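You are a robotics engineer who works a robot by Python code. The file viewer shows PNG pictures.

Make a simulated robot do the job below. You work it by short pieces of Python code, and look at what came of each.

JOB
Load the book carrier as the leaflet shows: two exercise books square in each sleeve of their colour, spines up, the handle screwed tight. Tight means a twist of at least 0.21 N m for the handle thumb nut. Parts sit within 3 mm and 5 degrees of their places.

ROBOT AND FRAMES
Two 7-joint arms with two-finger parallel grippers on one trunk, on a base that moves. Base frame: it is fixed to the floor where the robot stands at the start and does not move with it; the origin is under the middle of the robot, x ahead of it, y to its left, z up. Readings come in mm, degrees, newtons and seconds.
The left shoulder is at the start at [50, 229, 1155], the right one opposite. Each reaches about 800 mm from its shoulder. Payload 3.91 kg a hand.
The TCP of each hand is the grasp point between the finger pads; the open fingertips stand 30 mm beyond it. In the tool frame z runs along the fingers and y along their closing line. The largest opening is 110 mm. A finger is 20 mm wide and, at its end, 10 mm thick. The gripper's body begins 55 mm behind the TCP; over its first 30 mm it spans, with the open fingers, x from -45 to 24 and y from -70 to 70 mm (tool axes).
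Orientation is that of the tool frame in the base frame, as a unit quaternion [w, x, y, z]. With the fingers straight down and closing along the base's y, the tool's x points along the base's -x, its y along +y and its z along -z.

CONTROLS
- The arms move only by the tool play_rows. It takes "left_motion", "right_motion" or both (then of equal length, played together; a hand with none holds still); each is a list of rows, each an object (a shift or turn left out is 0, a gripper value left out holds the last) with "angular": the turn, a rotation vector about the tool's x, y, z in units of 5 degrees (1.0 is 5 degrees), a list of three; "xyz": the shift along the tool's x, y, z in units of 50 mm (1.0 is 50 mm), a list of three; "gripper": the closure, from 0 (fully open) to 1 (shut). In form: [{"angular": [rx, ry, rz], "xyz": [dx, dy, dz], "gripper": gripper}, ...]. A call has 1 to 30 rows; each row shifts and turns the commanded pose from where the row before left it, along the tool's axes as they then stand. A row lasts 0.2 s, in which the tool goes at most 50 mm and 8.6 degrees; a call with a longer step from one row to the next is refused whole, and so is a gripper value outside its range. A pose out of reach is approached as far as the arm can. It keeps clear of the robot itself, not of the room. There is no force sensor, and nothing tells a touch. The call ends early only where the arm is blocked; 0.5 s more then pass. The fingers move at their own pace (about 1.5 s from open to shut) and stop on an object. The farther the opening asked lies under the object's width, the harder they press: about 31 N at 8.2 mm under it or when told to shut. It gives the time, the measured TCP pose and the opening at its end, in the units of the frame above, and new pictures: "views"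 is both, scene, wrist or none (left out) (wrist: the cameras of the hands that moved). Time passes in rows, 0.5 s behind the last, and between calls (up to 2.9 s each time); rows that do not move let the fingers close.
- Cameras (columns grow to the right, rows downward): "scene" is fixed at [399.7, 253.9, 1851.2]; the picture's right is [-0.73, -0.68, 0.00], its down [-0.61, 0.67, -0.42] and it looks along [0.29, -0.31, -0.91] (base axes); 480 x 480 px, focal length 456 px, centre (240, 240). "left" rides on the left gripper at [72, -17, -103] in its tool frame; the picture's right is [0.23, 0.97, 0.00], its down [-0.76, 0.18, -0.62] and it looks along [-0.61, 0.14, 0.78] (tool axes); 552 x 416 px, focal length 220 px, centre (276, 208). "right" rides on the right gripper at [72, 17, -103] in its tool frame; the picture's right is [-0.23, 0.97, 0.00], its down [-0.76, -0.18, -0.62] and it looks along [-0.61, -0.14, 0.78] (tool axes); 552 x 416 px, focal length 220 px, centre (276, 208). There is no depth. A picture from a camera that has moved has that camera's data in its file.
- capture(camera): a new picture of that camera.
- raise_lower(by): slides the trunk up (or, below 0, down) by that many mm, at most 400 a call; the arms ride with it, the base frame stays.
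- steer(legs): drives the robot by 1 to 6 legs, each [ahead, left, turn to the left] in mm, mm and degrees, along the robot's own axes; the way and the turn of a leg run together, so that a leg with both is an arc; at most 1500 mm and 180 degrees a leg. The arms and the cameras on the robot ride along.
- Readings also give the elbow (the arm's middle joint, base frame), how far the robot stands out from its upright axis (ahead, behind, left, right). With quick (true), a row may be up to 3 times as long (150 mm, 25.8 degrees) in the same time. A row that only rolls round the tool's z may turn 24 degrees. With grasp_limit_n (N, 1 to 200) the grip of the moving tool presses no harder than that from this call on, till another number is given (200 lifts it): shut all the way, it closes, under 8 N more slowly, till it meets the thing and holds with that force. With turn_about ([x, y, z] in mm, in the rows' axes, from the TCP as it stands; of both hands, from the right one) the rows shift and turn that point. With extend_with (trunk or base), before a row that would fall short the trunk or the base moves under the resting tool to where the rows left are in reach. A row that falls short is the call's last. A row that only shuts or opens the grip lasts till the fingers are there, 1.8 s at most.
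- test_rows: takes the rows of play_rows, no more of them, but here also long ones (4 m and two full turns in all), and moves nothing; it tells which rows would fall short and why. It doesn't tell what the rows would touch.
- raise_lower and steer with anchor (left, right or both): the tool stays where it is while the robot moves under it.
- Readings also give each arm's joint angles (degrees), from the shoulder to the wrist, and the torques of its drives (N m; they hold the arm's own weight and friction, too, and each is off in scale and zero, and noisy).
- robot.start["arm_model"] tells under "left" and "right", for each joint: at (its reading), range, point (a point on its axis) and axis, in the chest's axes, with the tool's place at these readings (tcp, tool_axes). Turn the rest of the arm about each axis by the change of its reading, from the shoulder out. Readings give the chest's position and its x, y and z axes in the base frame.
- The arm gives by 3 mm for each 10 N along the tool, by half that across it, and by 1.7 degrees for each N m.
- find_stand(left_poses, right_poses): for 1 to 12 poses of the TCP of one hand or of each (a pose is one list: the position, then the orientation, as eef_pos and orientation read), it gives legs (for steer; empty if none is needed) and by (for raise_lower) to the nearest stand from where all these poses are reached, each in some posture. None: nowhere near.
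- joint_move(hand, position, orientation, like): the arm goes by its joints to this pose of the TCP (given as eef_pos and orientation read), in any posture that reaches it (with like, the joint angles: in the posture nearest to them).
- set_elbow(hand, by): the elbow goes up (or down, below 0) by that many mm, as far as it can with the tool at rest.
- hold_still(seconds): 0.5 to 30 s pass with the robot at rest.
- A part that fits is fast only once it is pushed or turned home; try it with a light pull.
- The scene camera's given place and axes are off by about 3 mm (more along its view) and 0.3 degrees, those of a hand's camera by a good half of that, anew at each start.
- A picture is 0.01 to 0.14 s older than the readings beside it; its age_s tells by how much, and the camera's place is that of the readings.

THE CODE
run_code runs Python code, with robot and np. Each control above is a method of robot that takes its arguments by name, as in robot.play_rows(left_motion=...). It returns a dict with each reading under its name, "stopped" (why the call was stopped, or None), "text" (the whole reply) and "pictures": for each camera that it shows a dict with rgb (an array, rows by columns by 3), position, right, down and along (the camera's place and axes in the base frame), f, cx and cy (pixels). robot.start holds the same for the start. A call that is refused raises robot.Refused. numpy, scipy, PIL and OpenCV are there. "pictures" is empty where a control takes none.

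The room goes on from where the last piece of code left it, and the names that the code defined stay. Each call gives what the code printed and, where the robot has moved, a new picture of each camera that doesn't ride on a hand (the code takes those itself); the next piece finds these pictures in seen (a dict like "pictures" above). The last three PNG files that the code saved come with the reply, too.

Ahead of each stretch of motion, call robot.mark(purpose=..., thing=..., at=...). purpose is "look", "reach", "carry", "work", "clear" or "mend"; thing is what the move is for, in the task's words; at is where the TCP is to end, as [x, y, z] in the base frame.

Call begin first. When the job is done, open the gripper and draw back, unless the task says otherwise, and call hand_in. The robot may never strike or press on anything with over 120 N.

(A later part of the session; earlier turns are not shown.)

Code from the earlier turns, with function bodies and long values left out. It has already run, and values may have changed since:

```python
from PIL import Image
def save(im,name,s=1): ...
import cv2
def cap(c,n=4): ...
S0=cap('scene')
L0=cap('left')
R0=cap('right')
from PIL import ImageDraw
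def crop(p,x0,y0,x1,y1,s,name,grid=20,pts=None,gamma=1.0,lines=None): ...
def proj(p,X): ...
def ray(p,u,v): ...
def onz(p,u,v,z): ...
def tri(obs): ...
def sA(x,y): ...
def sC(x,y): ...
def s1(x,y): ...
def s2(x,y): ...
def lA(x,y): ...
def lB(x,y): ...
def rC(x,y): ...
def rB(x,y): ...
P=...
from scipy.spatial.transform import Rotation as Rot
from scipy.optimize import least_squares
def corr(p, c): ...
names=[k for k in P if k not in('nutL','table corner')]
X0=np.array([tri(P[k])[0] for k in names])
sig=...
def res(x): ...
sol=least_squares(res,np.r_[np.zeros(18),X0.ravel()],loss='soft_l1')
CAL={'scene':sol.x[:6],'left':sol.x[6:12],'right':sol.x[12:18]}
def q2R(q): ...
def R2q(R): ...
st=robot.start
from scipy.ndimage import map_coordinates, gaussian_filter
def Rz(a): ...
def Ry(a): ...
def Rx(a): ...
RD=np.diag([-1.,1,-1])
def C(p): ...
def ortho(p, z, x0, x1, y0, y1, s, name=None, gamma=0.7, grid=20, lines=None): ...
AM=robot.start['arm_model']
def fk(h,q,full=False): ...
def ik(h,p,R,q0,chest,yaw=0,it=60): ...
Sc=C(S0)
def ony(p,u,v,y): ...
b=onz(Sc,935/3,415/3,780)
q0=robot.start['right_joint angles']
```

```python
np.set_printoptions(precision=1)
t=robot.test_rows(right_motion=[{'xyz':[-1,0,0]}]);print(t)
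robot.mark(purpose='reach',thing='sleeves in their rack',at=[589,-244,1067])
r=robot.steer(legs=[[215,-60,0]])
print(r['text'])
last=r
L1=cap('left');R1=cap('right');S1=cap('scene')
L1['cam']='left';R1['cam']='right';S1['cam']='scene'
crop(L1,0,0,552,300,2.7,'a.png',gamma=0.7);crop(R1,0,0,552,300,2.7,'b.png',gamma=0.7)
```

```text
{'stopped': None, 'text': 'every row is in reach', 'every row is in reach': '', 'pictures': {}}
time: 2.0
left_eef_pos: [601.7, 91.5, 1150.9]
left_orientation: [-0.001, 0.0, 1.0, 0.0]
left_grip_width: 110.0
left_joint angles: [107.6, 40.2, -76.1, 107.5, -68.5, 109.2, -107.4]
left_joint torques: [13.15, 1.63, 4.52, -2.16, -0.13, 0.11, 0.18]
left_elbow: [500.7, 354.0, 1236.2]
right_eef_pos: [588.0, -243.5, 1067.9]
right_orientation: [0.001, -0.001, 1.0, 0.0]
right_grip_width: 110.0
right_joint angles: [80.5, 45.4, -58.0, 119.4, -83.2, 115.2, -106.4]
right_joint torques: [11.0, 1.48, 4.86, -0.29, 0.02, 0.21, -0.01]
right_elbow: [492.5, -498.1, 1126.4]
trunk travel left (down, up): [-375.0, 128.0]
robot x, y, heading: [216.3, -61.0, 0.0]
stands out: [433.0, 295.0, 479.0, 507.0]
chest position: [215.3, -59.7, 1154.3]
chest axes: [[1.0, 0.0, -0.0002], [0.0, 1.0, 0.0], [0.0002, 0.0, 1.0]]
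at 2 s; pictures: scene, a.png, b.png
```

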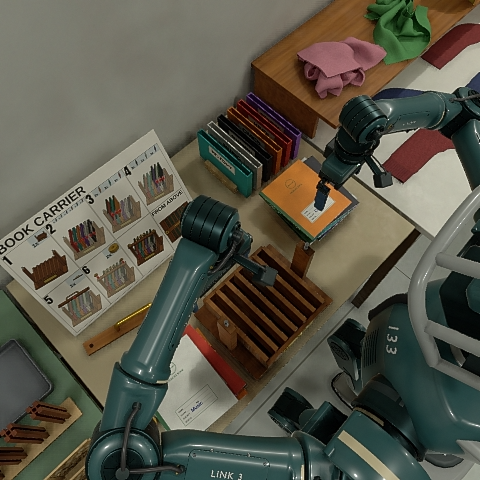

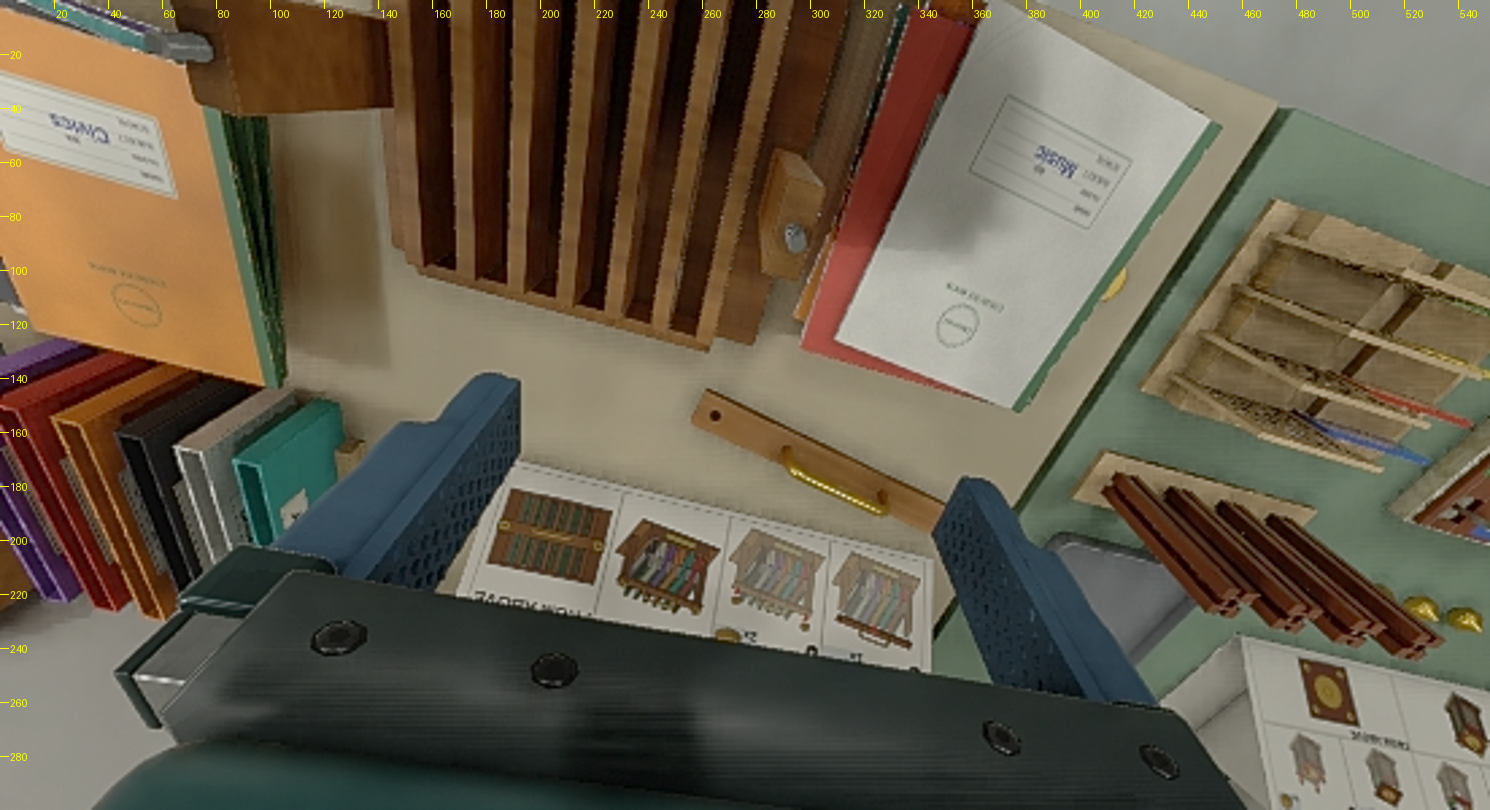

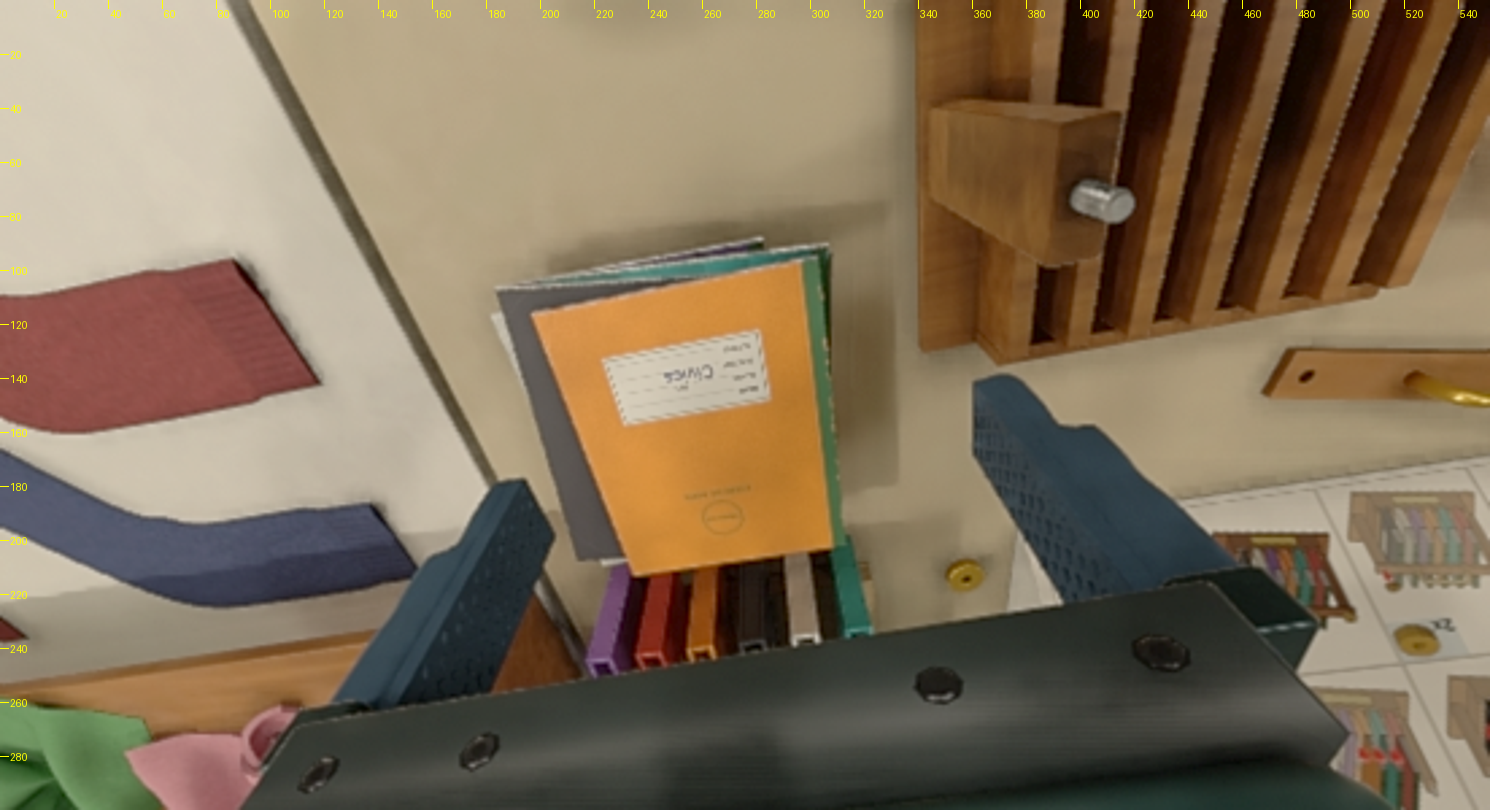

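```python
code=r'''
import itertools
def tagpose(p,r):
    h=p['cam']
    if h!='scene':
        p['t']=np.array(r[h+'_eef_pos']);p['R']=q2R(r[h+'_orientation']);p['w']=r[h+'_grip_width'];p['q']=r[h+'_joint angles']
    return p
def box(c,R,h): return (np.array(c,float),np.array(R,float),np.array(h,float))
def box_lohi(o,R,lo,hi):
    lo=np.array(lo,float);hi=np.array(hi,float);return box(o+R@((lo+hi)/2),R,np.abs(hi-lo)/2)
def hand_boxes(t,R,w,m=1.5):
    B=[box_lohi(t,R,(-45,-62,-150),(24+m*.7,62,-55+m*.7))]
    for s in(-1,1):
        B.append(box_lohi(t,R,(-10-m,s*(w/2-m),-60),(10+m,s*(w/2+10+m),30+m)))
        B.append(box_lohi(t,R,(-10-m,s*(w/2-m),-60),(10+m,s*(w/2+16+m),3+m)))
        B.append(box_lohi(t,R,(-20,s*(w/2-6),-85),(20,s*(w/2+20),-45)))
    return B
def occluded(o,X,B,eps=0.6):
    X=np.atleast_2d(X);occ=np.zeros(len(X),bool)
    for c,R,h in B:
        oo=R.T@(o-c);d=(X-o)@R;d=np.where(np.abs(d)<1e-9,1e-9,d);hh=np.maximum(h-eps*0.3,0.05)
        t1=(-hh-oo)/d;t2=(hh-oo)/d
        tn=np.minimum(t1,t2).max(1);tf=np.maximum(t1,t2).min(1)
        occ|=(tn<tf)&(tf>0)&(tn<1)
    return occ
def projv(p,X):
    d=np.atleast_2d(X)-p['position'];z=d@p['along']
    return np.stack([p['cx']+p['f']*(d@p['right'])/z,p['cy']+p['f']*(d@p['down'])/z],1),z
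def box_edges(b,which='all'):
    c,R,h=b;E=[]
    for ax in range(3):
        o=[i for i in range(3) if i!=ax]
        for s0,s1 in itertools.product((-1,1),(-1,1)):
            a=np.zeros(3);a[o[0]]=s0;a[o[1]]=s1;a2=a.copy();a[ax]=-1;a2[ax]=1
            if which=='top' and not(ax!=2 and a[2]==1):continue
            if which=='topvert' and (ax!=2 and a[2]==-1):continue
            E.append((c+R@(a*h),c+R@(a2*h)))
    return E
def find_edges(p,E,B,rng=2.0,step=5.0,minG=5.0,mask=None,hand=True,ends=2.0):
    # returns list of (edge index, s, u, v, nx, ny, strength)
    im=p['rgb'].astype(np.float32);Hh,Ww=im.shape[:2];out=[]
    B=list(B)
    if hand and 't' in p: B+=hand_boxes(p['t'],p['R'],p['w'])
    ts=np.arange(-rng-1,rng+1.01,0.125)
    for i,(a,b) in enumerate(E):
        uv,z=projv(p,np.array([a,b]))
        if z.min()<15: continue
        Lp=np.linalg.norm(uv[1]-uv[0])
        if Lp<2*ends+0.5: continue
        n=min(60,max(1,int((Lp-2*ends)/step)))
        f=(ends+(np.arange(n)+.5)/n*(Lp-2*ends))/Lp
        s=f*z[0]/(f*z[0]+(1-f)*z[1])
        X=a+np.outer(s,b-a);q,_=projv(p,X);d=(uv[1]-uv[0])/Lp;nn=np.array([-d[1],d[0]])
        ok=~occluded(p['position'],X,B)&(q[:,0]>4)&(q[:,0]<Ww-4)&(q[:,1]>4)&(q[:,1]<Hh-4)
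        for k in np.where(ok)[0]:
            if mask is not None and mask(q[k]): continue
            G=q[k][None,None]+ts[:,None,None]*nn+np.linspace(-1.6,1.6,5)[None,:,None]*d-0.5
            pr=cv2.remap(im,G[...,0].astype(np.float32),G[...,1].astype(np.float32),cv2.INTER_CUBIC).mean(1)
            g=np.linalg.norm((pr[8:]-pr[:-8])*np.array([.55,.75,.35]),axis=1);tt=ts[4:-4]
            g=gaussian_filter(g,1.5)
            pk=[j for j in range(1,len(g)-1) if g[j]>=g[j-1] and g[j]>g[j+1] and g[j]>minG and abs(tt[j])<=rng]
            if not pk: continue
            j=max(pk,key=lambda j:g[j]*np.exp(-tt[j]**2/(2*rng**2)))
            den=g[j-1]-2*g[j]+g[j+1];off=tt[j]+(0.125*0.5*(g[j-1]-g[j+1])/den if den<0 else 0)
            out.append((i,s[k],*(q[k]+off*nn),*nn,g[j]))
    return np.array(out).reshape(-1,7)
def edge_res(p,E,M):
    if len(M)==0: return np.zeros(0)
    E=np.array(E);i=M[:,0].astype(int);X=E[i,0]+(E[i,1]-E[i,0])*M[:,1:2]
    q,_=projv(p,X);return ((q-M[:,2:4])*M[:,4:6]).sum(1)
def show(p,E,B,box_,s,name,M=None,gamma=0.7,hand=True):
    x0,y0,x1,y1=[int(v) for v in box_]
    im=(255*(p['rgb']/255.)**gamma).astype(np.uint8)
    I=Image.fromarray(im).crop((x0,y0,x1,y1)).resize((int((x1-x0)*s),int((y1-y0)*s)),Image.BICUBIC);d=ImageDraw.Draw(I)
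    for x in range((x0//20+1)*20,x1,20): d.line([((x-x0)*s,0),((x-x0)*s,8)],fill=(255,255,0)); d.text(((x-x0)*s+2,8),str(x),fill=(255,255,0))
    for y in range((y0//20+1)*20,y1,20): d.line([(0,(y-y0)*s),(8,(y-y0)*s)],fill=(255,255,0)); d.text((10,(y-y0)*s-5),str(y),fill=(255,255,0))
    B=list(B)
    if hand and 't' in p: B+=hand_boxes(p['t'],p['R'],p['w'],0)
    for a,b in E:
        uv,z=projv(p,np.array([a,b]))
        n=int(min(300,max(3,np.linalg.norm(uv[1]-uv[0])*s/6))) if z.min()>5 else 200
        X=a+np.outer(np.linspace(0,1,n),b-a);q,z=projv(p,X);ok=~occluded(p['position'],X,B)&(z>5)
        for u,v in q[ok]:
            u=(u-x0)*s;v=(v-y0)*s;d.rectangle([u-.5,v-.5,u+.5,v+.5],fill=(0,255,255))
    if M is not None:
        for m in M:
            u=(m[2]-x0)*s;v=(m[3]-y0)*s;d.ellipse([u-1.5,v-1.5,u+1.5,v+1.5],fill=(255,0,255))
    if name: I.save(name)
    return I
def finger_edges(t,R,w):
    E=[]
    for s in(-1,1):
        for a,b in [((10,s*w/2,-30),(10,s*w/2,27)),((9,s*w/2,30),(-9,s*w/2,30)),((-10,s*w/2,-20),(-10,s*w/2,27))]:
            E.append((t+R@np.array(a),t+R@np.array(b)))
    return E
def carrier(k):
    o=np.array([k['x'],k['y'],0]);R=Rz(k['yaw']);B=[];E=[]
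    for i in range(7):
        v=(i-3)*k['pitch'];b=box_lohi(o,R,(-k['hl'],v-k['dt']/2,k['zb']),(k['hl'],v+k['dt']/2,k['zd']));B.append(b);E+=box_edges(b,'top')
    hv=3*k['pitch']+k['dt']/2
    for s in(-1,1):
        b=box_lohi(o,R,(s*k['hl'],-hv,k['zb']),(s*k['hb'],hv,k['zw']));B.append(b);E+=box_edges(b,'top')
        b=box_lohi(o,R,(-k['pu'],s*k['sv']-k['pv'],k['zb']),(k['pu'],s*k['sv']+k['pv'],k['zp']));B.append(b);E+=box_edges(b,'topvert')
        B.append(box_lohi(o,R,(-5,s*k['sv']-5,k['zp']),(5,s*k['sv']+5,k['zp']+25)))
    b=box_lohi(o,R,(-k['hb'],-k['bv'],k['zb']-10),(k['hb'],k['bv'],k['zb']));B.append(b);E+=box_edges(b,'top')
    return B,E
'''
exec(code)
for p in(L0,R0):tagpose(p,robot.start)
for p in(L1,R1):tagpose(p,last)
for p in(L0,L1,R0,R1):print(p['R'].T@(p['position']-p['t']),np.round(p['R'].T@p['along'],4).tolist())
K=dict(x=568.3,y=-12.9,yaw=-2.0,pitch=30.8,dt=11.5,hl=96.5,hb=105,zb=791.6,zd=845.5,zw=837,pu=19,pv=8,sv=118.5,zp=955.6,bv=131)
B,E=carrier(K)
show(C(L1),E,B,(40,0,340,150),5,'a.png');show(C(R1),E,B,(320,0,552,150),6,'b.png');show(C(R0),E,B,(300,90,552,250),6,'c.png');
```

```text
[  72.7  -17.1 -103.5] [-0.6084, 0.1429, 0.7807]
[  72.   -15.9 -103.5] [-0.6096, 0.1413, 0.7801]
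[  73.5   16.9 -103.5] [-0.6055, -0.1419, 0.7831]
[  73.1   16.8 -102.6] [-0.6048, -0.1444, 0.7831]
at 2 s; pictures: a.png, b.png, c.png
```

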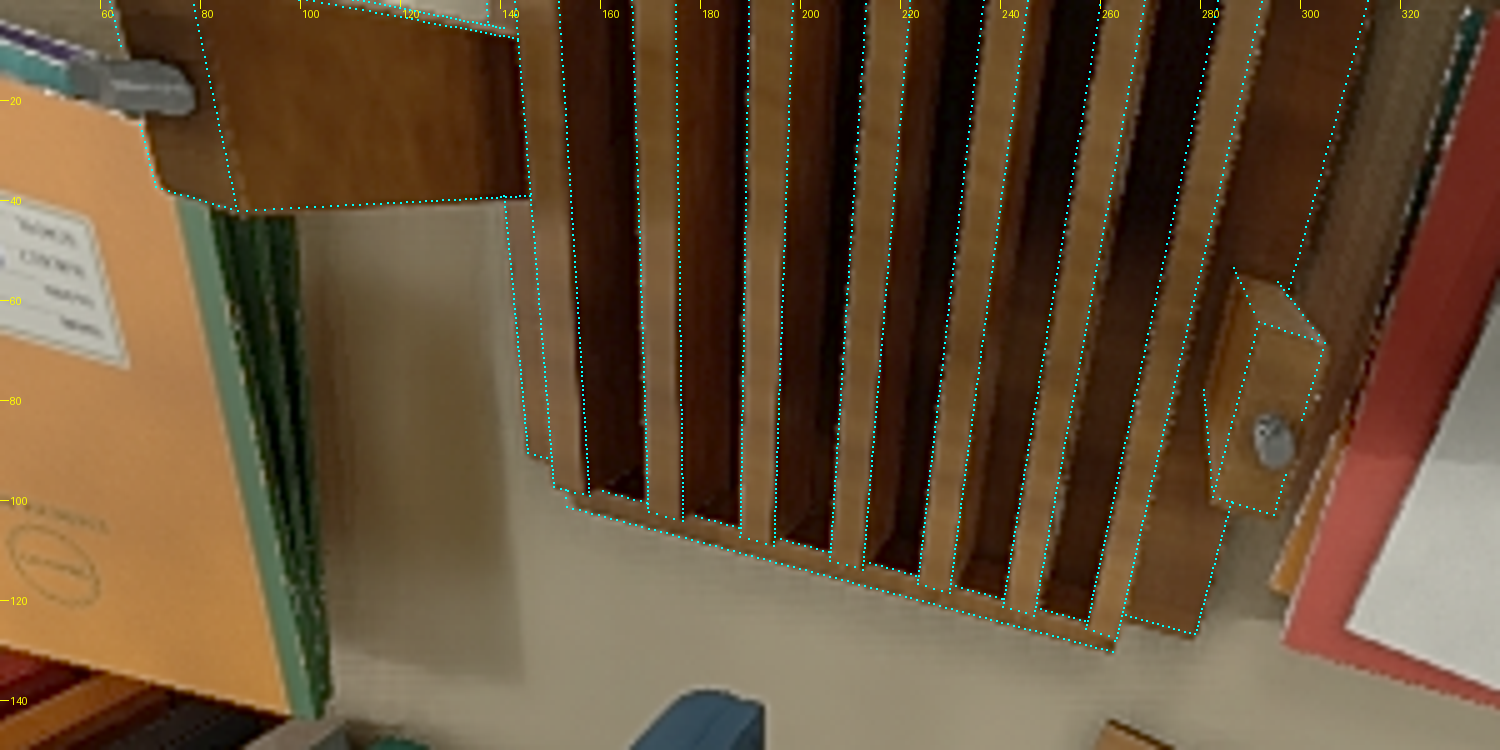

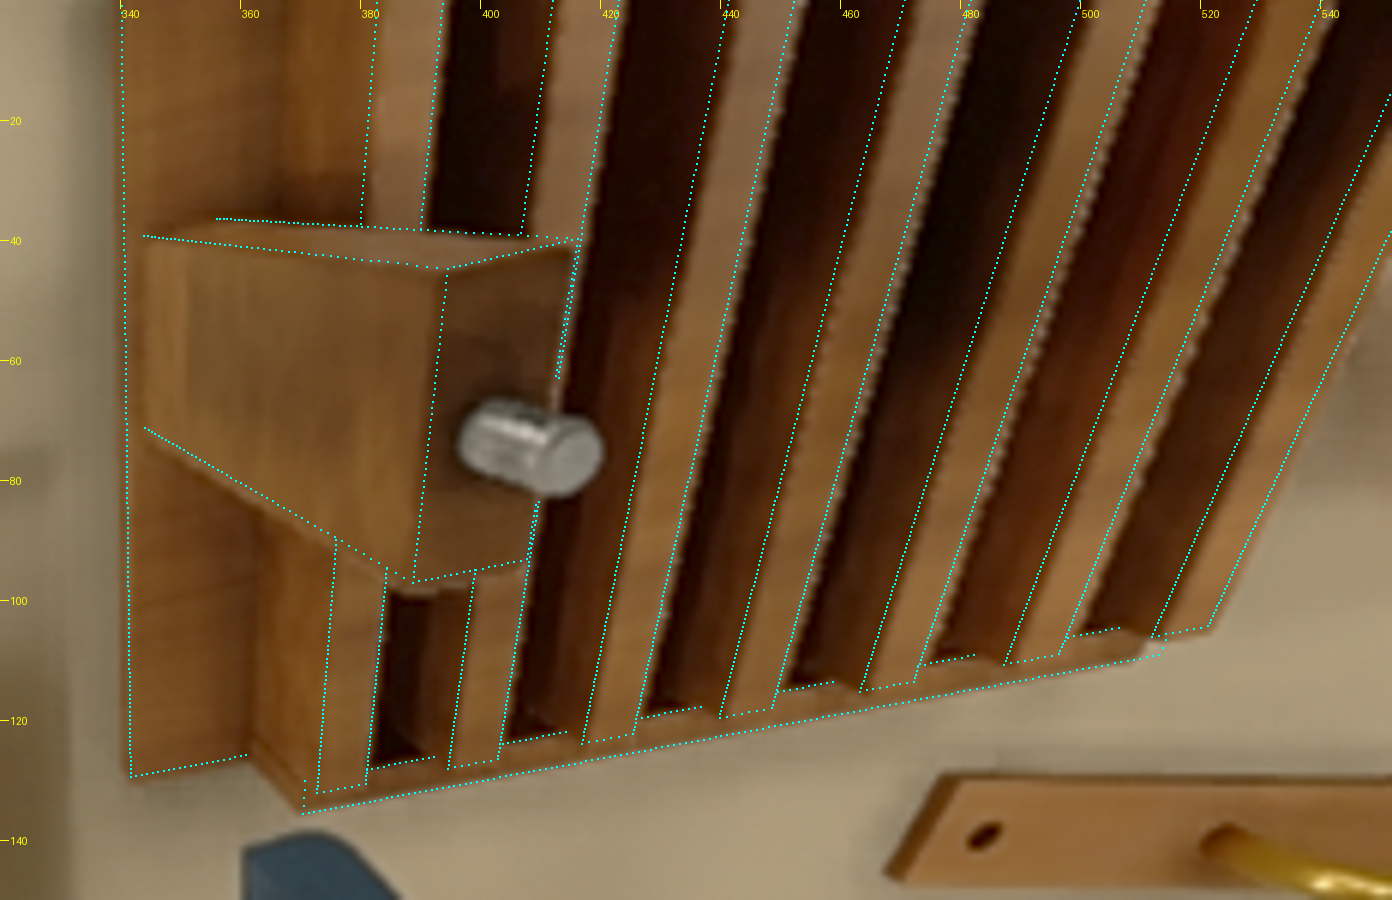

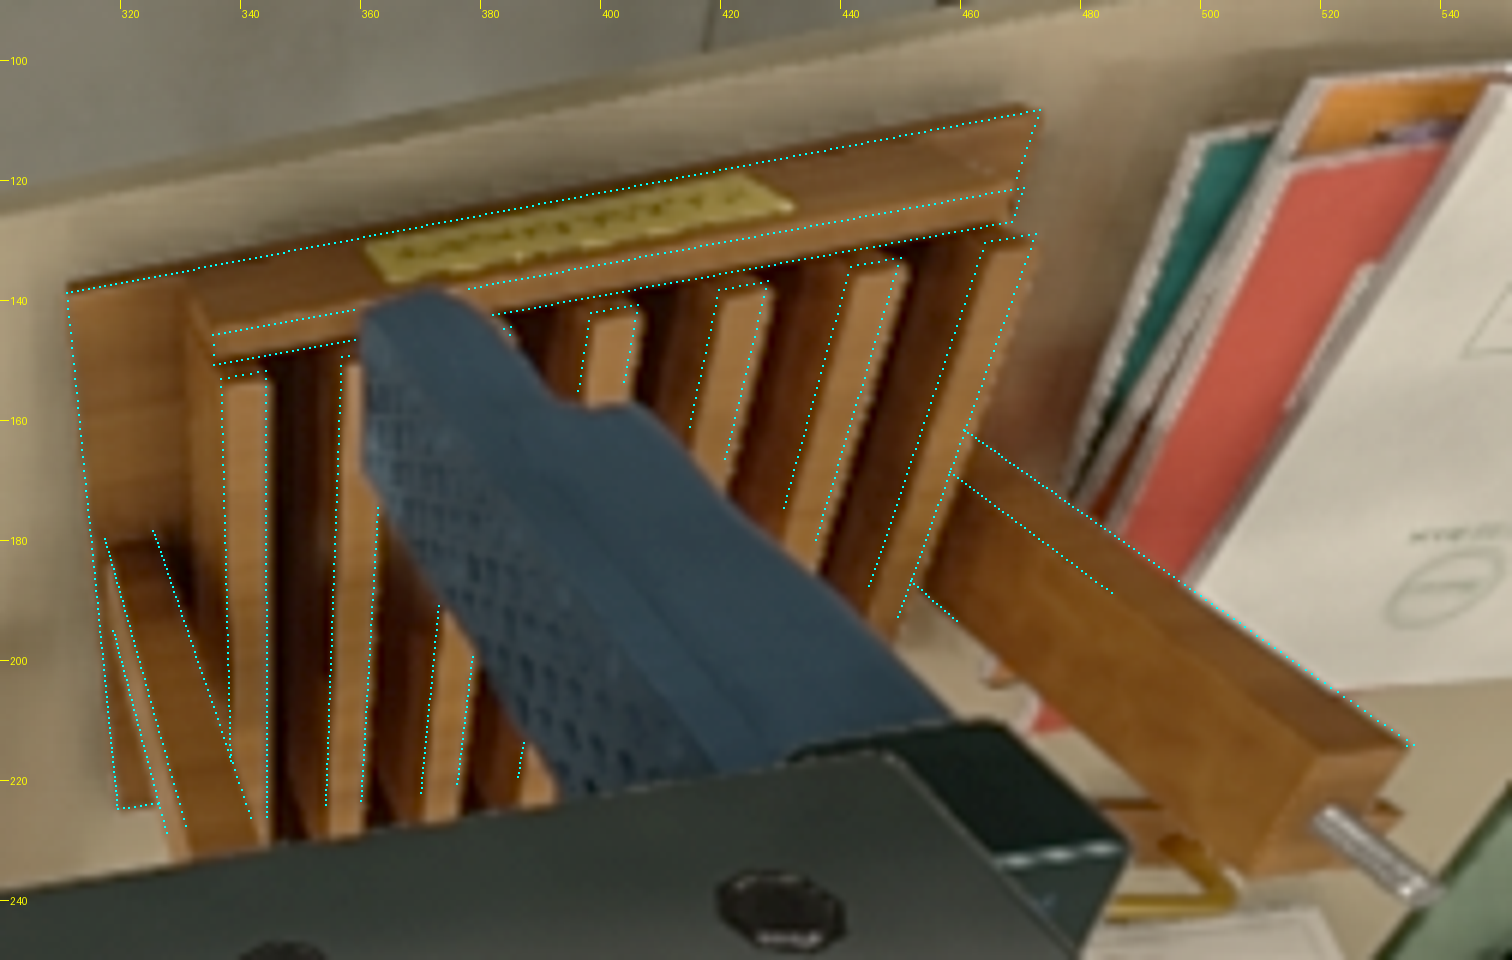

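```python
np.set_printoptions(precision=4,suppress=True)
print(L1['position']-L0['position'],R1['position']-R0['position'])
for p in(L0,L1,R0,R1):print(p['right'],p['down'],p['along'],p['t'])
print(S0['position'],S1['position'],S0['along'],S1['along'])
import glob
print(glob.glob('pics/*')[:10])
r=robot.capture(camera='right');print(r['text'],r['taken'])
np.set_printoptions(precision=2)
```

```text
[213.8 -59.6  -0.2] [214.4 -59.5  -0.3]
[-0.2298  0.9733 -0.0004] [0.761  0.18   0.6234] [ 0.6068  0.1429 -0.7819] [ 388.6  152.3 1151.1]
[-0.2277  0.9737 -0.0011] [0.7606 0.1786 0.6241] [ 0.608   0.1413 -0.7813] [ 601.7   91.5 1150.9]
[0.2266 0.974  0.0008] [ 0.7615 -0.1776  0.6234] [ 0.6073 -0.1407 -0.7819] [ 374.  -184.1 1067.3]
[ 0.2287  0.9735 -0.0009] [ 0.7613 -0.1782  0.6234] [ 0.6067 -0.1432 -0.7819] [ 588.  -243.5 1067.9]
[ 399.7  253.9 1851.2] [ 399.7  253.9 1851.2] [ 0.2878 -0.3117 -0.9056] [ 0.2878 -0.3117 -0.9056]
['pics/001_scene.png', 'pics/021_right.json', 'pics/014_left.png', 'pics/002_left.png', 'pics/036_scene.png', 'pics/009_scene.png', 'pics/034_right.png', 'pics/032_right.png', 'pics/000_scene.png', 'pics/013_scene.png']
taken
at 2 s; pictures: none, as the robot has not moved
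```

```python
code=r'''
def onorm(M):
    U,_,Vt=np.linalg.svd(M);return U@Vt
def camM(p): return onorm(np.stack([p['right'],p['down'],p['along']],1))
def nominal(pics):
    ts=[];Ms=[]
    for p in pics:
        t=p['R'].T@(p['position']-p['t']);M=p['R'].T@camM(p)
        if p['cam']=='left':
            F=np.diag([1,-1,1.]);t=F@t;M=F@M@np.diag([-1,1,1.])
        ts.append(t);Ms.append(M)
    t=np.mean(ts,0);M=onorm(np.mean(Ms,0));F=np.diag([1,-1,1.])
    return {'right':(t,M),'left':(F@t,F@M@np.diag([-1,1,1.]))}
def fuse(p):
    t0,M0=NOM[p['cam']]
    Rc=camM(p)@M0.T;R=onorm(Rc+p['R']);tc=p['position']-R@t0
    return (tc+p['t'])/2,R
def view(p,d=None,mount=None):
    # calibrated picture; d = pose correction of the hand (world shift, world rot deg)
    h=p['cam'];c=CAL[h] if mount is None else mount
    if h=='scene': return corr(p,c)
    if 'tf' not in p: p['tf'],p['Rf']=fuse(p)
    if d is None: d=p.get('d',np.zeros(6))
    t=p['tf']+d[:3];R=Rot.from_rotvec(np.radians(d[3:])).as_matrix()@p['Rf']
    t0,M0=NOM[h];M=R@M0@Rot.from_rotvec(np.radians(c[3:])).as_matrix()
    q=dict(p);q['position']=t+R@(t0+M0@c[:3]);q['right'],q['down'],q['along']=M.T;q['t']=t;q['R']=R
    return q
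SD=np.array([.35,.35,.35,.06,.06,.06])
def fit(pics,model,k,free,iters=(2.0,1.5,1.0),mounts=(),prior=None,masks={},fingers=True,step=5.0,verbose=True,sd=SD,minG=5.0,sig_px=0.35):
    # model(k,pic)->(B,E)
    k=dict(k);hp=[p for p in pics if p['cam']!='scene'];k0=dict(k)
    cal={h:np.array(CAL[h]) for h in CAL}
    ds=[np.array(p.get('d',np.zeros(6))) for p in hp]
    def unpack(x):
        kk=dict(k);kk.update(zip(free,x[:len(free)]));i=len(free);cc=dict(cal)
        for h in mounts: cc[h]=x[i:i+6];i+=6
        dd=[x[i+6*j:i+6*j+6] for j in range(len(hp))]
        return kk,cc,dd
    def views(cc,dd):
        m={id(p):d for p,d in zip(hp,dd)}
        return [view(p,m.get(id(p)),cc[p['cam']]) for p in pics]
    def edges(kk,v):
        B,E=model(kk,v)
        if fingers and v['cam'] in mounts and v['cam']!='scene' and v['w']>100: E=E+finger_edges(v['t'],v['R'],110+kk.get('fw',0))
        return B,E
    x=np.r_[[k[f] for f in free],np.concatenate([cal[h] for h in mounts]+ds+[np.zeros(0)])]
    for rng in iters:
        kk,cc,dd=unpack(x);Ms=[]
        for p,v in zip(pics,views(cc,dd)):
            B,E=model(kk,v);M=find_edges(v,E,B,rng,step,minG,mask=p.get('mask'))
            B2,E2=edges(kk,v)
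            if len(E2)>len(E):
                M2=find_edges(v,E2[len(E):],[],rng+0.5,3,minG,hand=False);M2[:,0]+=len(E);M=np.r_[M,M2]
            Ms.append(M)
        Ws=[]
        for M in Ms:
            cnt=np.bincount(M[:,0].astype(int),minlength=1)[M[:,0].astype(int)] if len(M) else np.zeros(0)
            Ws.append(np.minimum(1,M[:,6]/20)/np.sqrt(np.maximum(1,cnt/4)))
        def f(x):
            kk,cc,dd=unpack(x);r=[]
            for v,M,W in zip(views(cc,dd),Ms,Ws):
                e=edge_res(v,edges(kk,v)[1],M)/sig_px
                r.append(W*np.sign(e)*np.sqrt(2*np.log1p(e*e/2)))
            for h in mounts:r.append(cc[h]/sig[h])
            for d in dd:r.append(d/sd)
            r.append(np.array([(kk[n]-(prior[n][0] if prior and n in prior else k0[n]))/(prior[n][1] if prior and n in prior else 5.) for n in free]))
            return np.concatenate(r)
        s=least_squares(f,x,max_nfev=8,x_scale='jac');x=s.x
    kk,cc,dd=unpack(x);cov=np.linalg.inv(s.jac.T@s.jac);se=np.sqrt(np.diag(cov))
    if verbose:
        print(' '.join(f'{n}={kk[n]:.2f}({e:.2f})' for n,e in zip(free,se)))
        for h in mounts:print(h,cc[h],se[len(free)+6*mounts.index(h):][:6])
        for v,M in zip(views(cc,dd),Ms):
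            e=edge_res(v,edges(kk,v)[1],M);print(' ',v['cam'],len(M),'med',round(float(np.median(np.abs(e))),2) if len(M) else None,end=';')
        print()
        if verbose>1:
            for d in dd:print('   d',d)
    return kk,cc,dd,Ms
'''
exec(code)
HP=[L0,L1,R0,R1]
NOM=nominal(HP);print(NOM)
S0['mask']=lambda q:(q[0]>262 and q[1]>344 and q[0]+q[1]>645)
K['fw']=0
import time;t0=time.time()
K2,cc,dd,Ms=fit([S0,L0,R0,L1,R1],lambda k,v:carrier(k),K,list(K),mounts=['scene','left','right'],iters=(2.2,1.5,1.0),verbose=2,prior={'fw':(0,0.5)})
print(time.time()-t0)
```

```text
{'right': (array([  72.81,   16.7 , -103.28]), array([[-0.23, -0.76, -0.61],
       [ 0.97, -0.18, -0.14],
       [-0.  , -0.62,  0.78]])), 'left': (array([  72.81,  -16.7 , -103.28]), array([[ 0.23, -0.76, -0.61],
       [ 0.97,  0.18,  0.14],
       [ 0.  , -0.62,  0.78]]))}
x=568.94(0.49) y=-11.70(0.28) yaw=-2.17(0.07) pitch=30.87(0.04) dt=11.24(0.08) hl=96.47(0.18) hb=105.96(0.19) zb=792.96(1.03) zd=849.22(0.84) zw=833.47(0.89) pu=19.58(0.09) pv=8.71(0.09) sv=118.65(0.16) zp=955.27(0.72) bv=131.70(0.28) fw=1.48(0.39)
scene [-0.12  1.69 -3.01 -0.26 -0.11 -0.23] [1.86 1.98 1.42 0.11 0.1  0.09]
left [ 0.06  0.38 -1.44  0.01 -0.13  0.05] [0.22 0.22 0.54 0.07 0.08 0.05]
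right [-0.07 -0.44  0.71 -0.08  0.16  0.01] [0.21 0.23 0.55 0.08 0.07 0.06]
  scene 363 med 0.08;  left 403 med 0.19;  right 304 med 0.23;  left 488 med 0.19;  right 454 med 0.23;
   d [-0.24 -0.08  0.15  0.    0.01 -0.05]
   d [-0.01  0.15  0.18  0.02 -0.   -0.01]
   d [ 0.19 -0.22  0.04 -0.02 -0.    0.04]
   d [ 0.07  0.11 -0.37  0.02 -0.   -0.  ]
11.722553253173828
at 2 s; pictures: none, as the robot has not moved
```

```python
K=K2;CAL.update(cc)
for p,d in zip([L0,R0,L1,R1],dd):p['d']=d
code=r'''
from scipy.spatial.transform import Slerp
def rv(R): return Rot.from_matrix(R).as_rotvec()
def ex(w): return Rot.from_rotvec(w).as_matrix()
def gcl(w): return float(np.clip(1-w/110.,0,1))
def plan(p0,R0,g0,wps,v=40.,w=7.5,blend=40.,n=None,acc=2.0,vend=None):
    # wps: list of (pos,R,gripper or None[,blend]); returns poses per row
    Ps=[np.array(p0,float)];Rs=[R0];Gs=[g0];Bl=[0]
    for wp in wps:
        Ps.append(np.array(wp[0],float) if wp[0] is not None else Ps[-1]);Rs.append(wp[1] if wp[1] is not None else Rs[-1])
        Gs.append(wp[2] if len(wp)>2 and wp[2] is not None else Gs[-1]);Bl.append(wp[3] if len(wp)>3 else blend)
    m=len(Ps)-1
    Ls=[max(np.linalg.norm(Ps[i+1]-Ps[i]),np.degrees(np.linalg.norm(rv(Rs[i].T@Rs[i+1])))*v/w,1e-6) for i in range(m)]
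    def seg(i,f): return Ps[i]+(Ps[i+1]-Ps[i])*f,Rs[i]@ex(rv(Rs[i].T@Rs[i+1])*f),Gs[i]+(Gs[i+1]-Gs[i])*f
    def mix(a,b,f): return a[0]+(b[0]-a[0])*f,a[1]@ex(rv(a[1].T@b[1])*f),a[2]+(b[2]-a[2])*f
    bl=[0]+[min(Bl[i],Ls[i-1]*.5,Ls[i]*.5) for i in range(1,m)]+[0]
    D=[]
    for i in range(m):
        f0=bl[i]/Ls[i];f1=1-bl[i+1]/Ls[i]
        for f in np.linspace(f0,f1,25):D.append(seg(i,f))
        if i<m-1 and bl[i+1]>0:
            a=seg(i,f1);c=seg(i,1);b=seg(i+1,bl[i+1]/Ls[i+1])
            for f in np.linspace(0,1,14)[1:-1]:D.append(mix(mix(a,c,f),mix(c,b,f),f))
    ds=np.array([max(np.linalg.norm(b[0]-a[0]),np.degrees(np.linalg.norm(rv(a[1].T@b[1])))*v/w,1e-7) for a,b in zip(D[:-1],D[1:])])
    S=np.r_[0,np.cumsum(ds)];T=S[-1]
    def prof(n):
        t=(np.arange(n)+.5);sp=np.minimum(1,np.minimum(t/acc,(n-t)/(vend or acc)));return sp/sp.sum()
    if n is None:
        n=1
        while prof(n).max()*T>v:n+=1
    out=[]
    for s in np.cumsum(prof(n))*T:
        j=min(len(ds)-1,max(0,np.searchsorted(S,s)-1));out.append(mix(D[j],D[j+1],min(1,(s-S[j])/ds[j])))
    return out
def torows(p,R,poses):
    rows=[]
    for q,Q,g in poses:
        rows.append({'xyz':(R.T@(q-p)/50).tolist(),'angular':(np.degrees(rv(R.T@Q))/5).tolist(),'gripper':float(np.clip(g,0,1))});p,R=q,Q
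    return rows
LOG=[]
def status(r,hs=('left','right')):
    global last
    last=r
    for h in hs:
        t=np.array(r[h+'_eef_pos']);R=q2R(r[h+'_orientation']);c=CMD[h]
        print(h,'t=%.1f'%r['time'],'pos',t,'err',t-c[0],'rot',np.degrees(rv(R@c[1].T)),'w',r[h+'_grip_width'],'q',np.round(r[h+'_joint angles']).astype(int).tolist(),'elb',np.round(r[h+'_elbow']).astype(int).tolist(),'ch',r['chest position'][2])
        LOG.append((h,c[0].copy(),c[1].copy(),t,R,r))
    if r['stopped']:print('STOPPED',r['stopped'],r['text'])
def play(poses,test=True,**kw):
    # poses: dict hand -> list of poses
    n=max(len(v) for v in poses.values());poses={h:v+[v[-1]]*(n-len(v)) for h,v in poses.items()}
    nc=(n+29)//30;cuts=[round(n*i/nc) for i in range(nc+1)]
    for a,b in zip(cuts[:-1],cuts[1:]):
        args={h+'_motion':torows(CMD[h][0],CMD[h][1],v[a:b]) for h,v in poses.items()}
        if test:
            t=robot.test_rows(**args)
            if 'every row is in reach' not in t['text'] : print('TEST:',t['text']);raise RuntimeError('test failed')
        r=robot.play_rows(**args,**kw)
        for h,v in poses.items():CMD[h]=[v[b-1][0].copy(),v[b-1][1].copy(),v[b-1][2]]
        if r['stopped'] or b==n: status(r,list(poses))
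        if r['stopped']: raise RuntimeError('stopped')
    return r
def go(h,wps,test=True,hold=0,kw={},**pk):
    ps=plan(*CMD[h],wps,**pk);return play({h:ps+[ps[-1]]*hold},test,**kw)
def grip(h,g,**kw):
    c=CMD[h];return play({h:[(c[0],c[1],g)]},False,**kw)
def shot(c,n=3):
    p=cap(c,n);p['cam']=c;return tagpose(p,last)
'''
exec(code)
CMD={'left':[view(L1)['t'].copy(),RD.copy(),0.],'right':[view(R1)['t'].copy(),RD.copy(),0.]}
print(CMD, np.degrees(rv(view(L1)['R']@RD.T)),np.degrees(rv(view(R1)['R']@RD.T)))
Sv=view(S0)
ortho(Sv,894,770,1010,-440,-190,5.5,'b.png')
Rg=Rz(-3.2)@Ry(-20)@RD
pr=plan(*CMD['right'],[([846,-290,962],Rg,gcl(28))],v=35)
pl=plan(*CMD['left'],[([560,340,1080],RD,0)],n=len(pr))
robot.mark(purpose='reach',thing='black sleeve',at=[846,-290,962])
r=play({'right':pr,'left':pl})
R2=shot('right');L2=shot('left');S2=shot('scene')
crop(R2,0,0,552,300,2.7,'a.png',gamma=0.7)
```

```text
{'left': [array([ 602.37,   91.64, 1151.08]), array([[-1.,  0.,  0.],
       [ 0.,  1.,  0.],
       [ 0.,  0., -1.]]), 0.0], 'right': [array([ 587.88, -243.37, 1067.17]), array([[-1.,  0.,  0.],
       [ 0.,  1.,  0.],
       [ 0.,  0., -1.]]), 0.0]} [-0.04  0.03 -0.  ] [-0.01 -0.05  0.07]
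right t=4.8 pos [ 848.  -290.7  963. ] err [ 2.  -0.7  1. ] rot [-0.38  0.09  0.11] w 27.9 q [81, 34, -78, 72, -112, 80, -140] elb [530, -451, 1120] ch 1154.2
left t=4.8 pos [ 560.1  340.4 1079.6] err [ 0.1  0.4 -0.4] rot [0.   0.11 0.  ] w 110.0 q [106, 85, -85, 115, -79, 109, -148] elb [307, 474, 1170] ch 1154.2
at 5 s; pictures: scene, b.png, a.png
```

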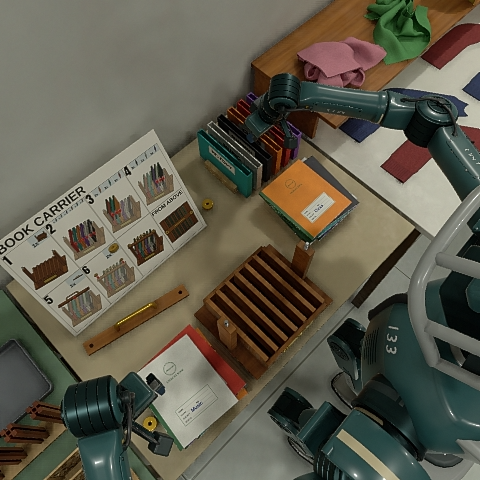

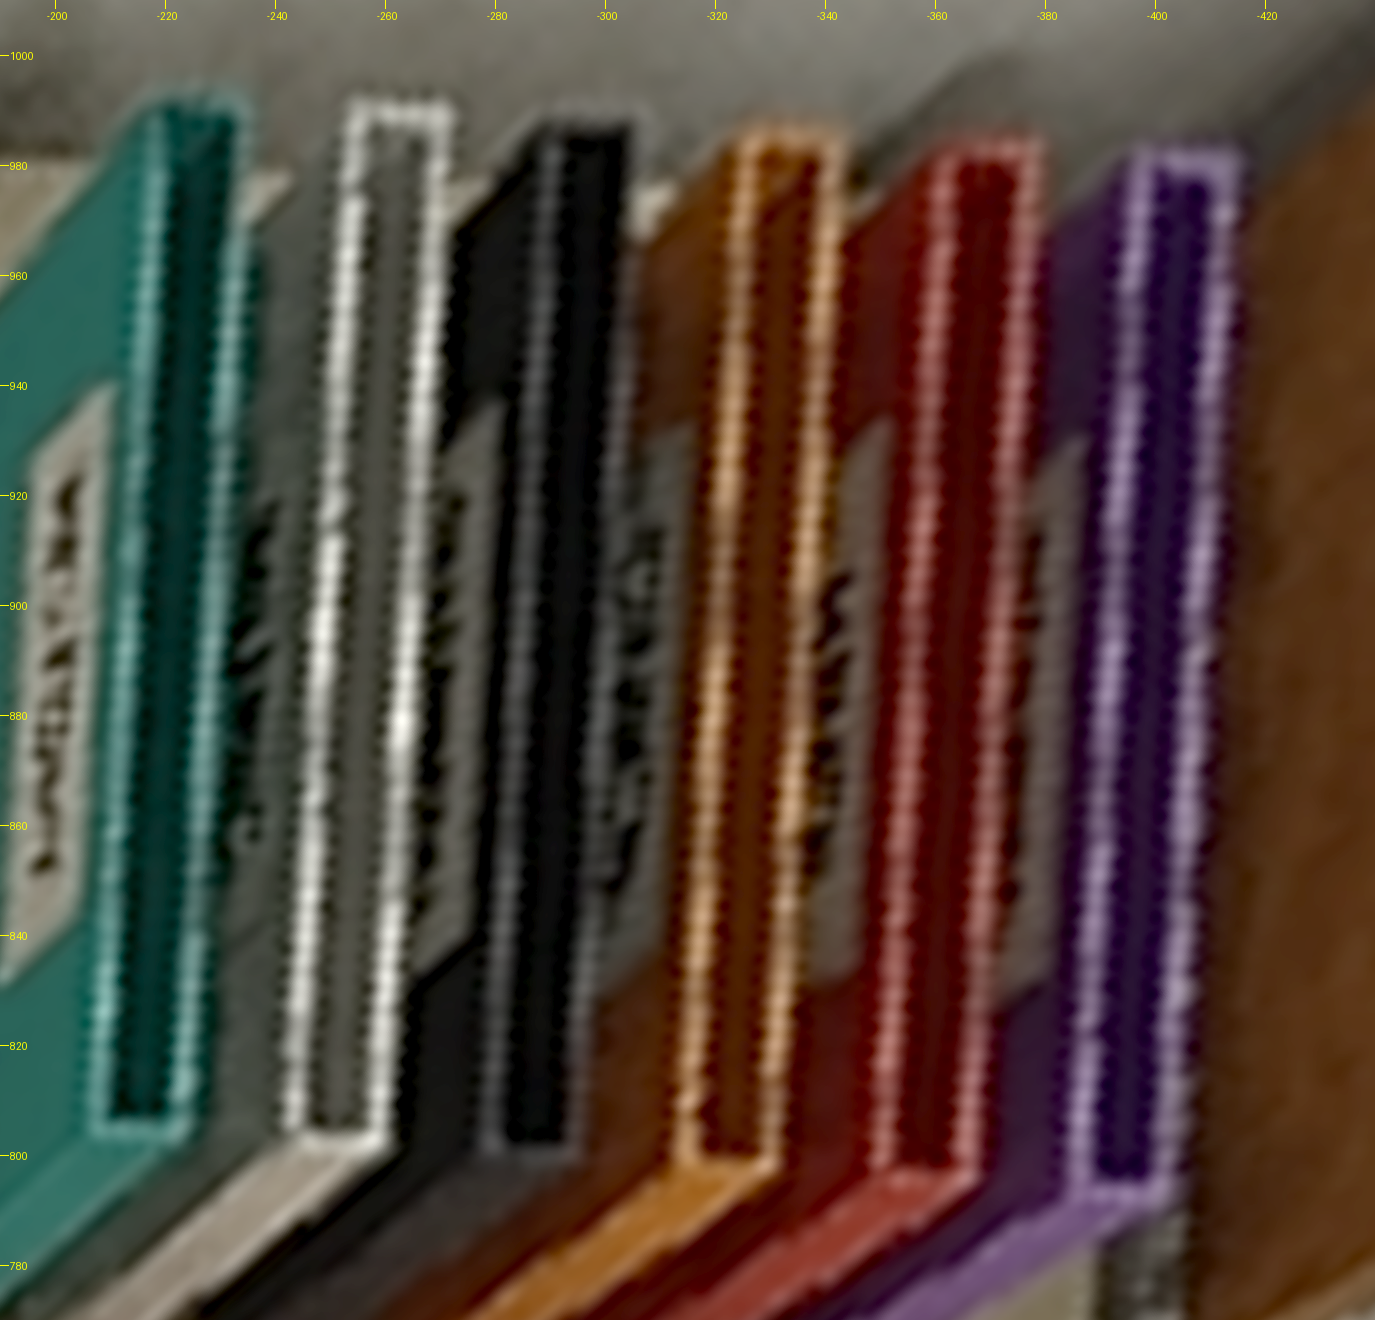

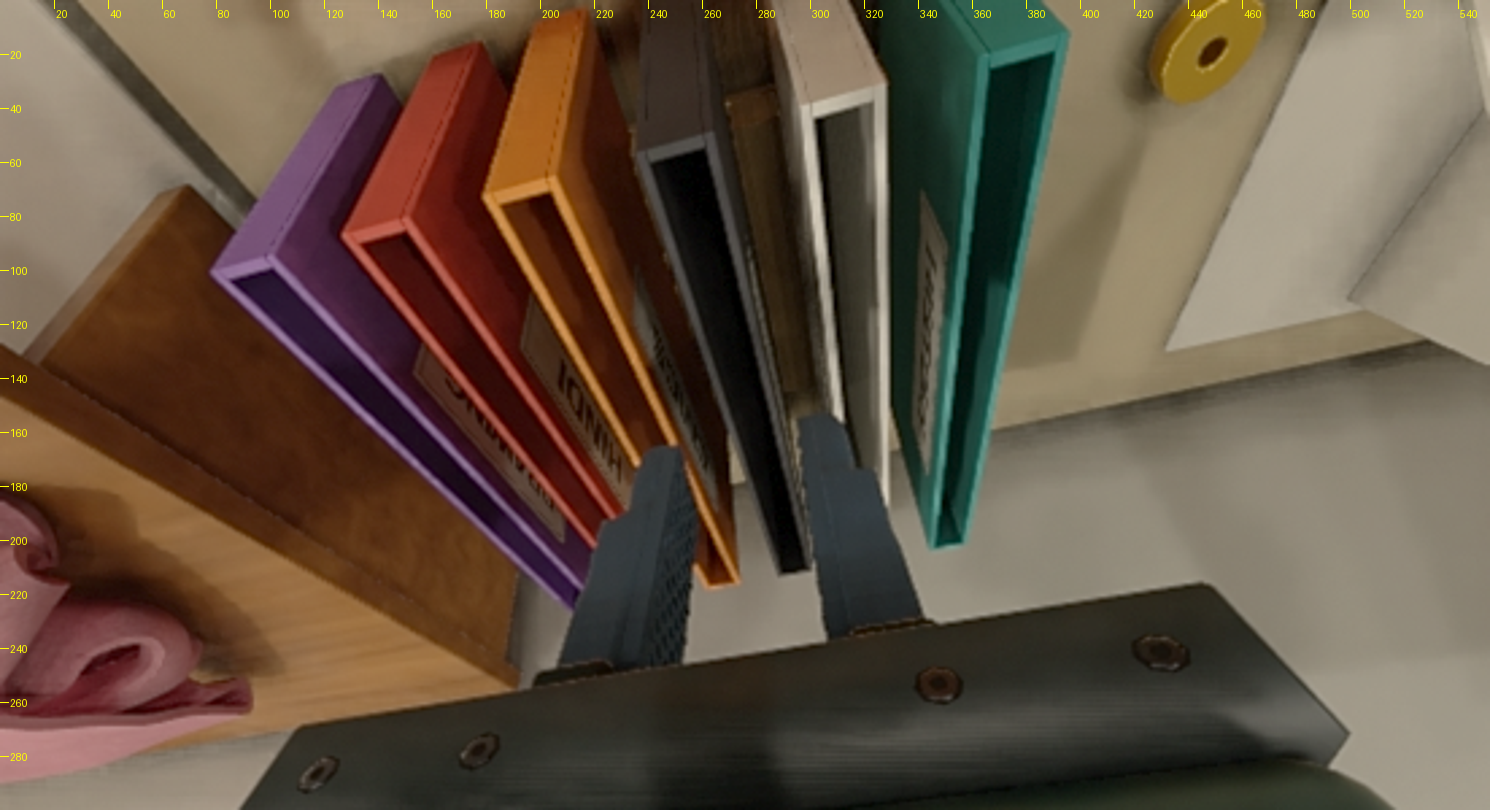

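```python
code=r'''
def sleeve_at(o,R,k,inner=True):
    # o: centre of the top face
    L,W,H,wt=k['sL'],k['sW'],k['sH'],k['sw']
    b=box_lohi(o,R,(-L/2,-W/2,-H),(L/2,W/2,0));E=box_edges(b)
    if inner: E+=box_edges(box_lohi(o,R,(-L/2+k['se'],-W/2+wt,-H),(L/2-k['se'],W/2-wt,0)),'top')
    return [b],E
RACK=['teal','white','black','orange','red','purple']
def rack(k,names=None):
    B=[];E=[]
    for n in (names or RACK):
        b,e=sleeve_at(np.array([k[n+'x'],k[n+'y'],k['zs']]),Rz(k[n+'a'])@Rx(k[n+'l']),k);B+=b;E+=e
    return B,E
'''
exec(code)
KS=dict(sL=190,sW=17.5,sH=105,sw=2.,se=2.,zs=894)
for i,n in enumerate(RACK):
    KS[n+'x']=897.5-2.05*i;KS[n+'y']=-220.5-35.9*i;KS[n+'a']=-3.2;KS[n+'l']=0
B,E=rack(KS)
show(view(R2),E,B,(60,0,420,240),4,'a.png');show(view(S0),E,B,(190,85,310,205),10,'b.png');show(view(L1),E,B,(0,110,140,240),9,'c.png');
```

```text
at 5 s; pictures: a.png, b.png, c.png
```

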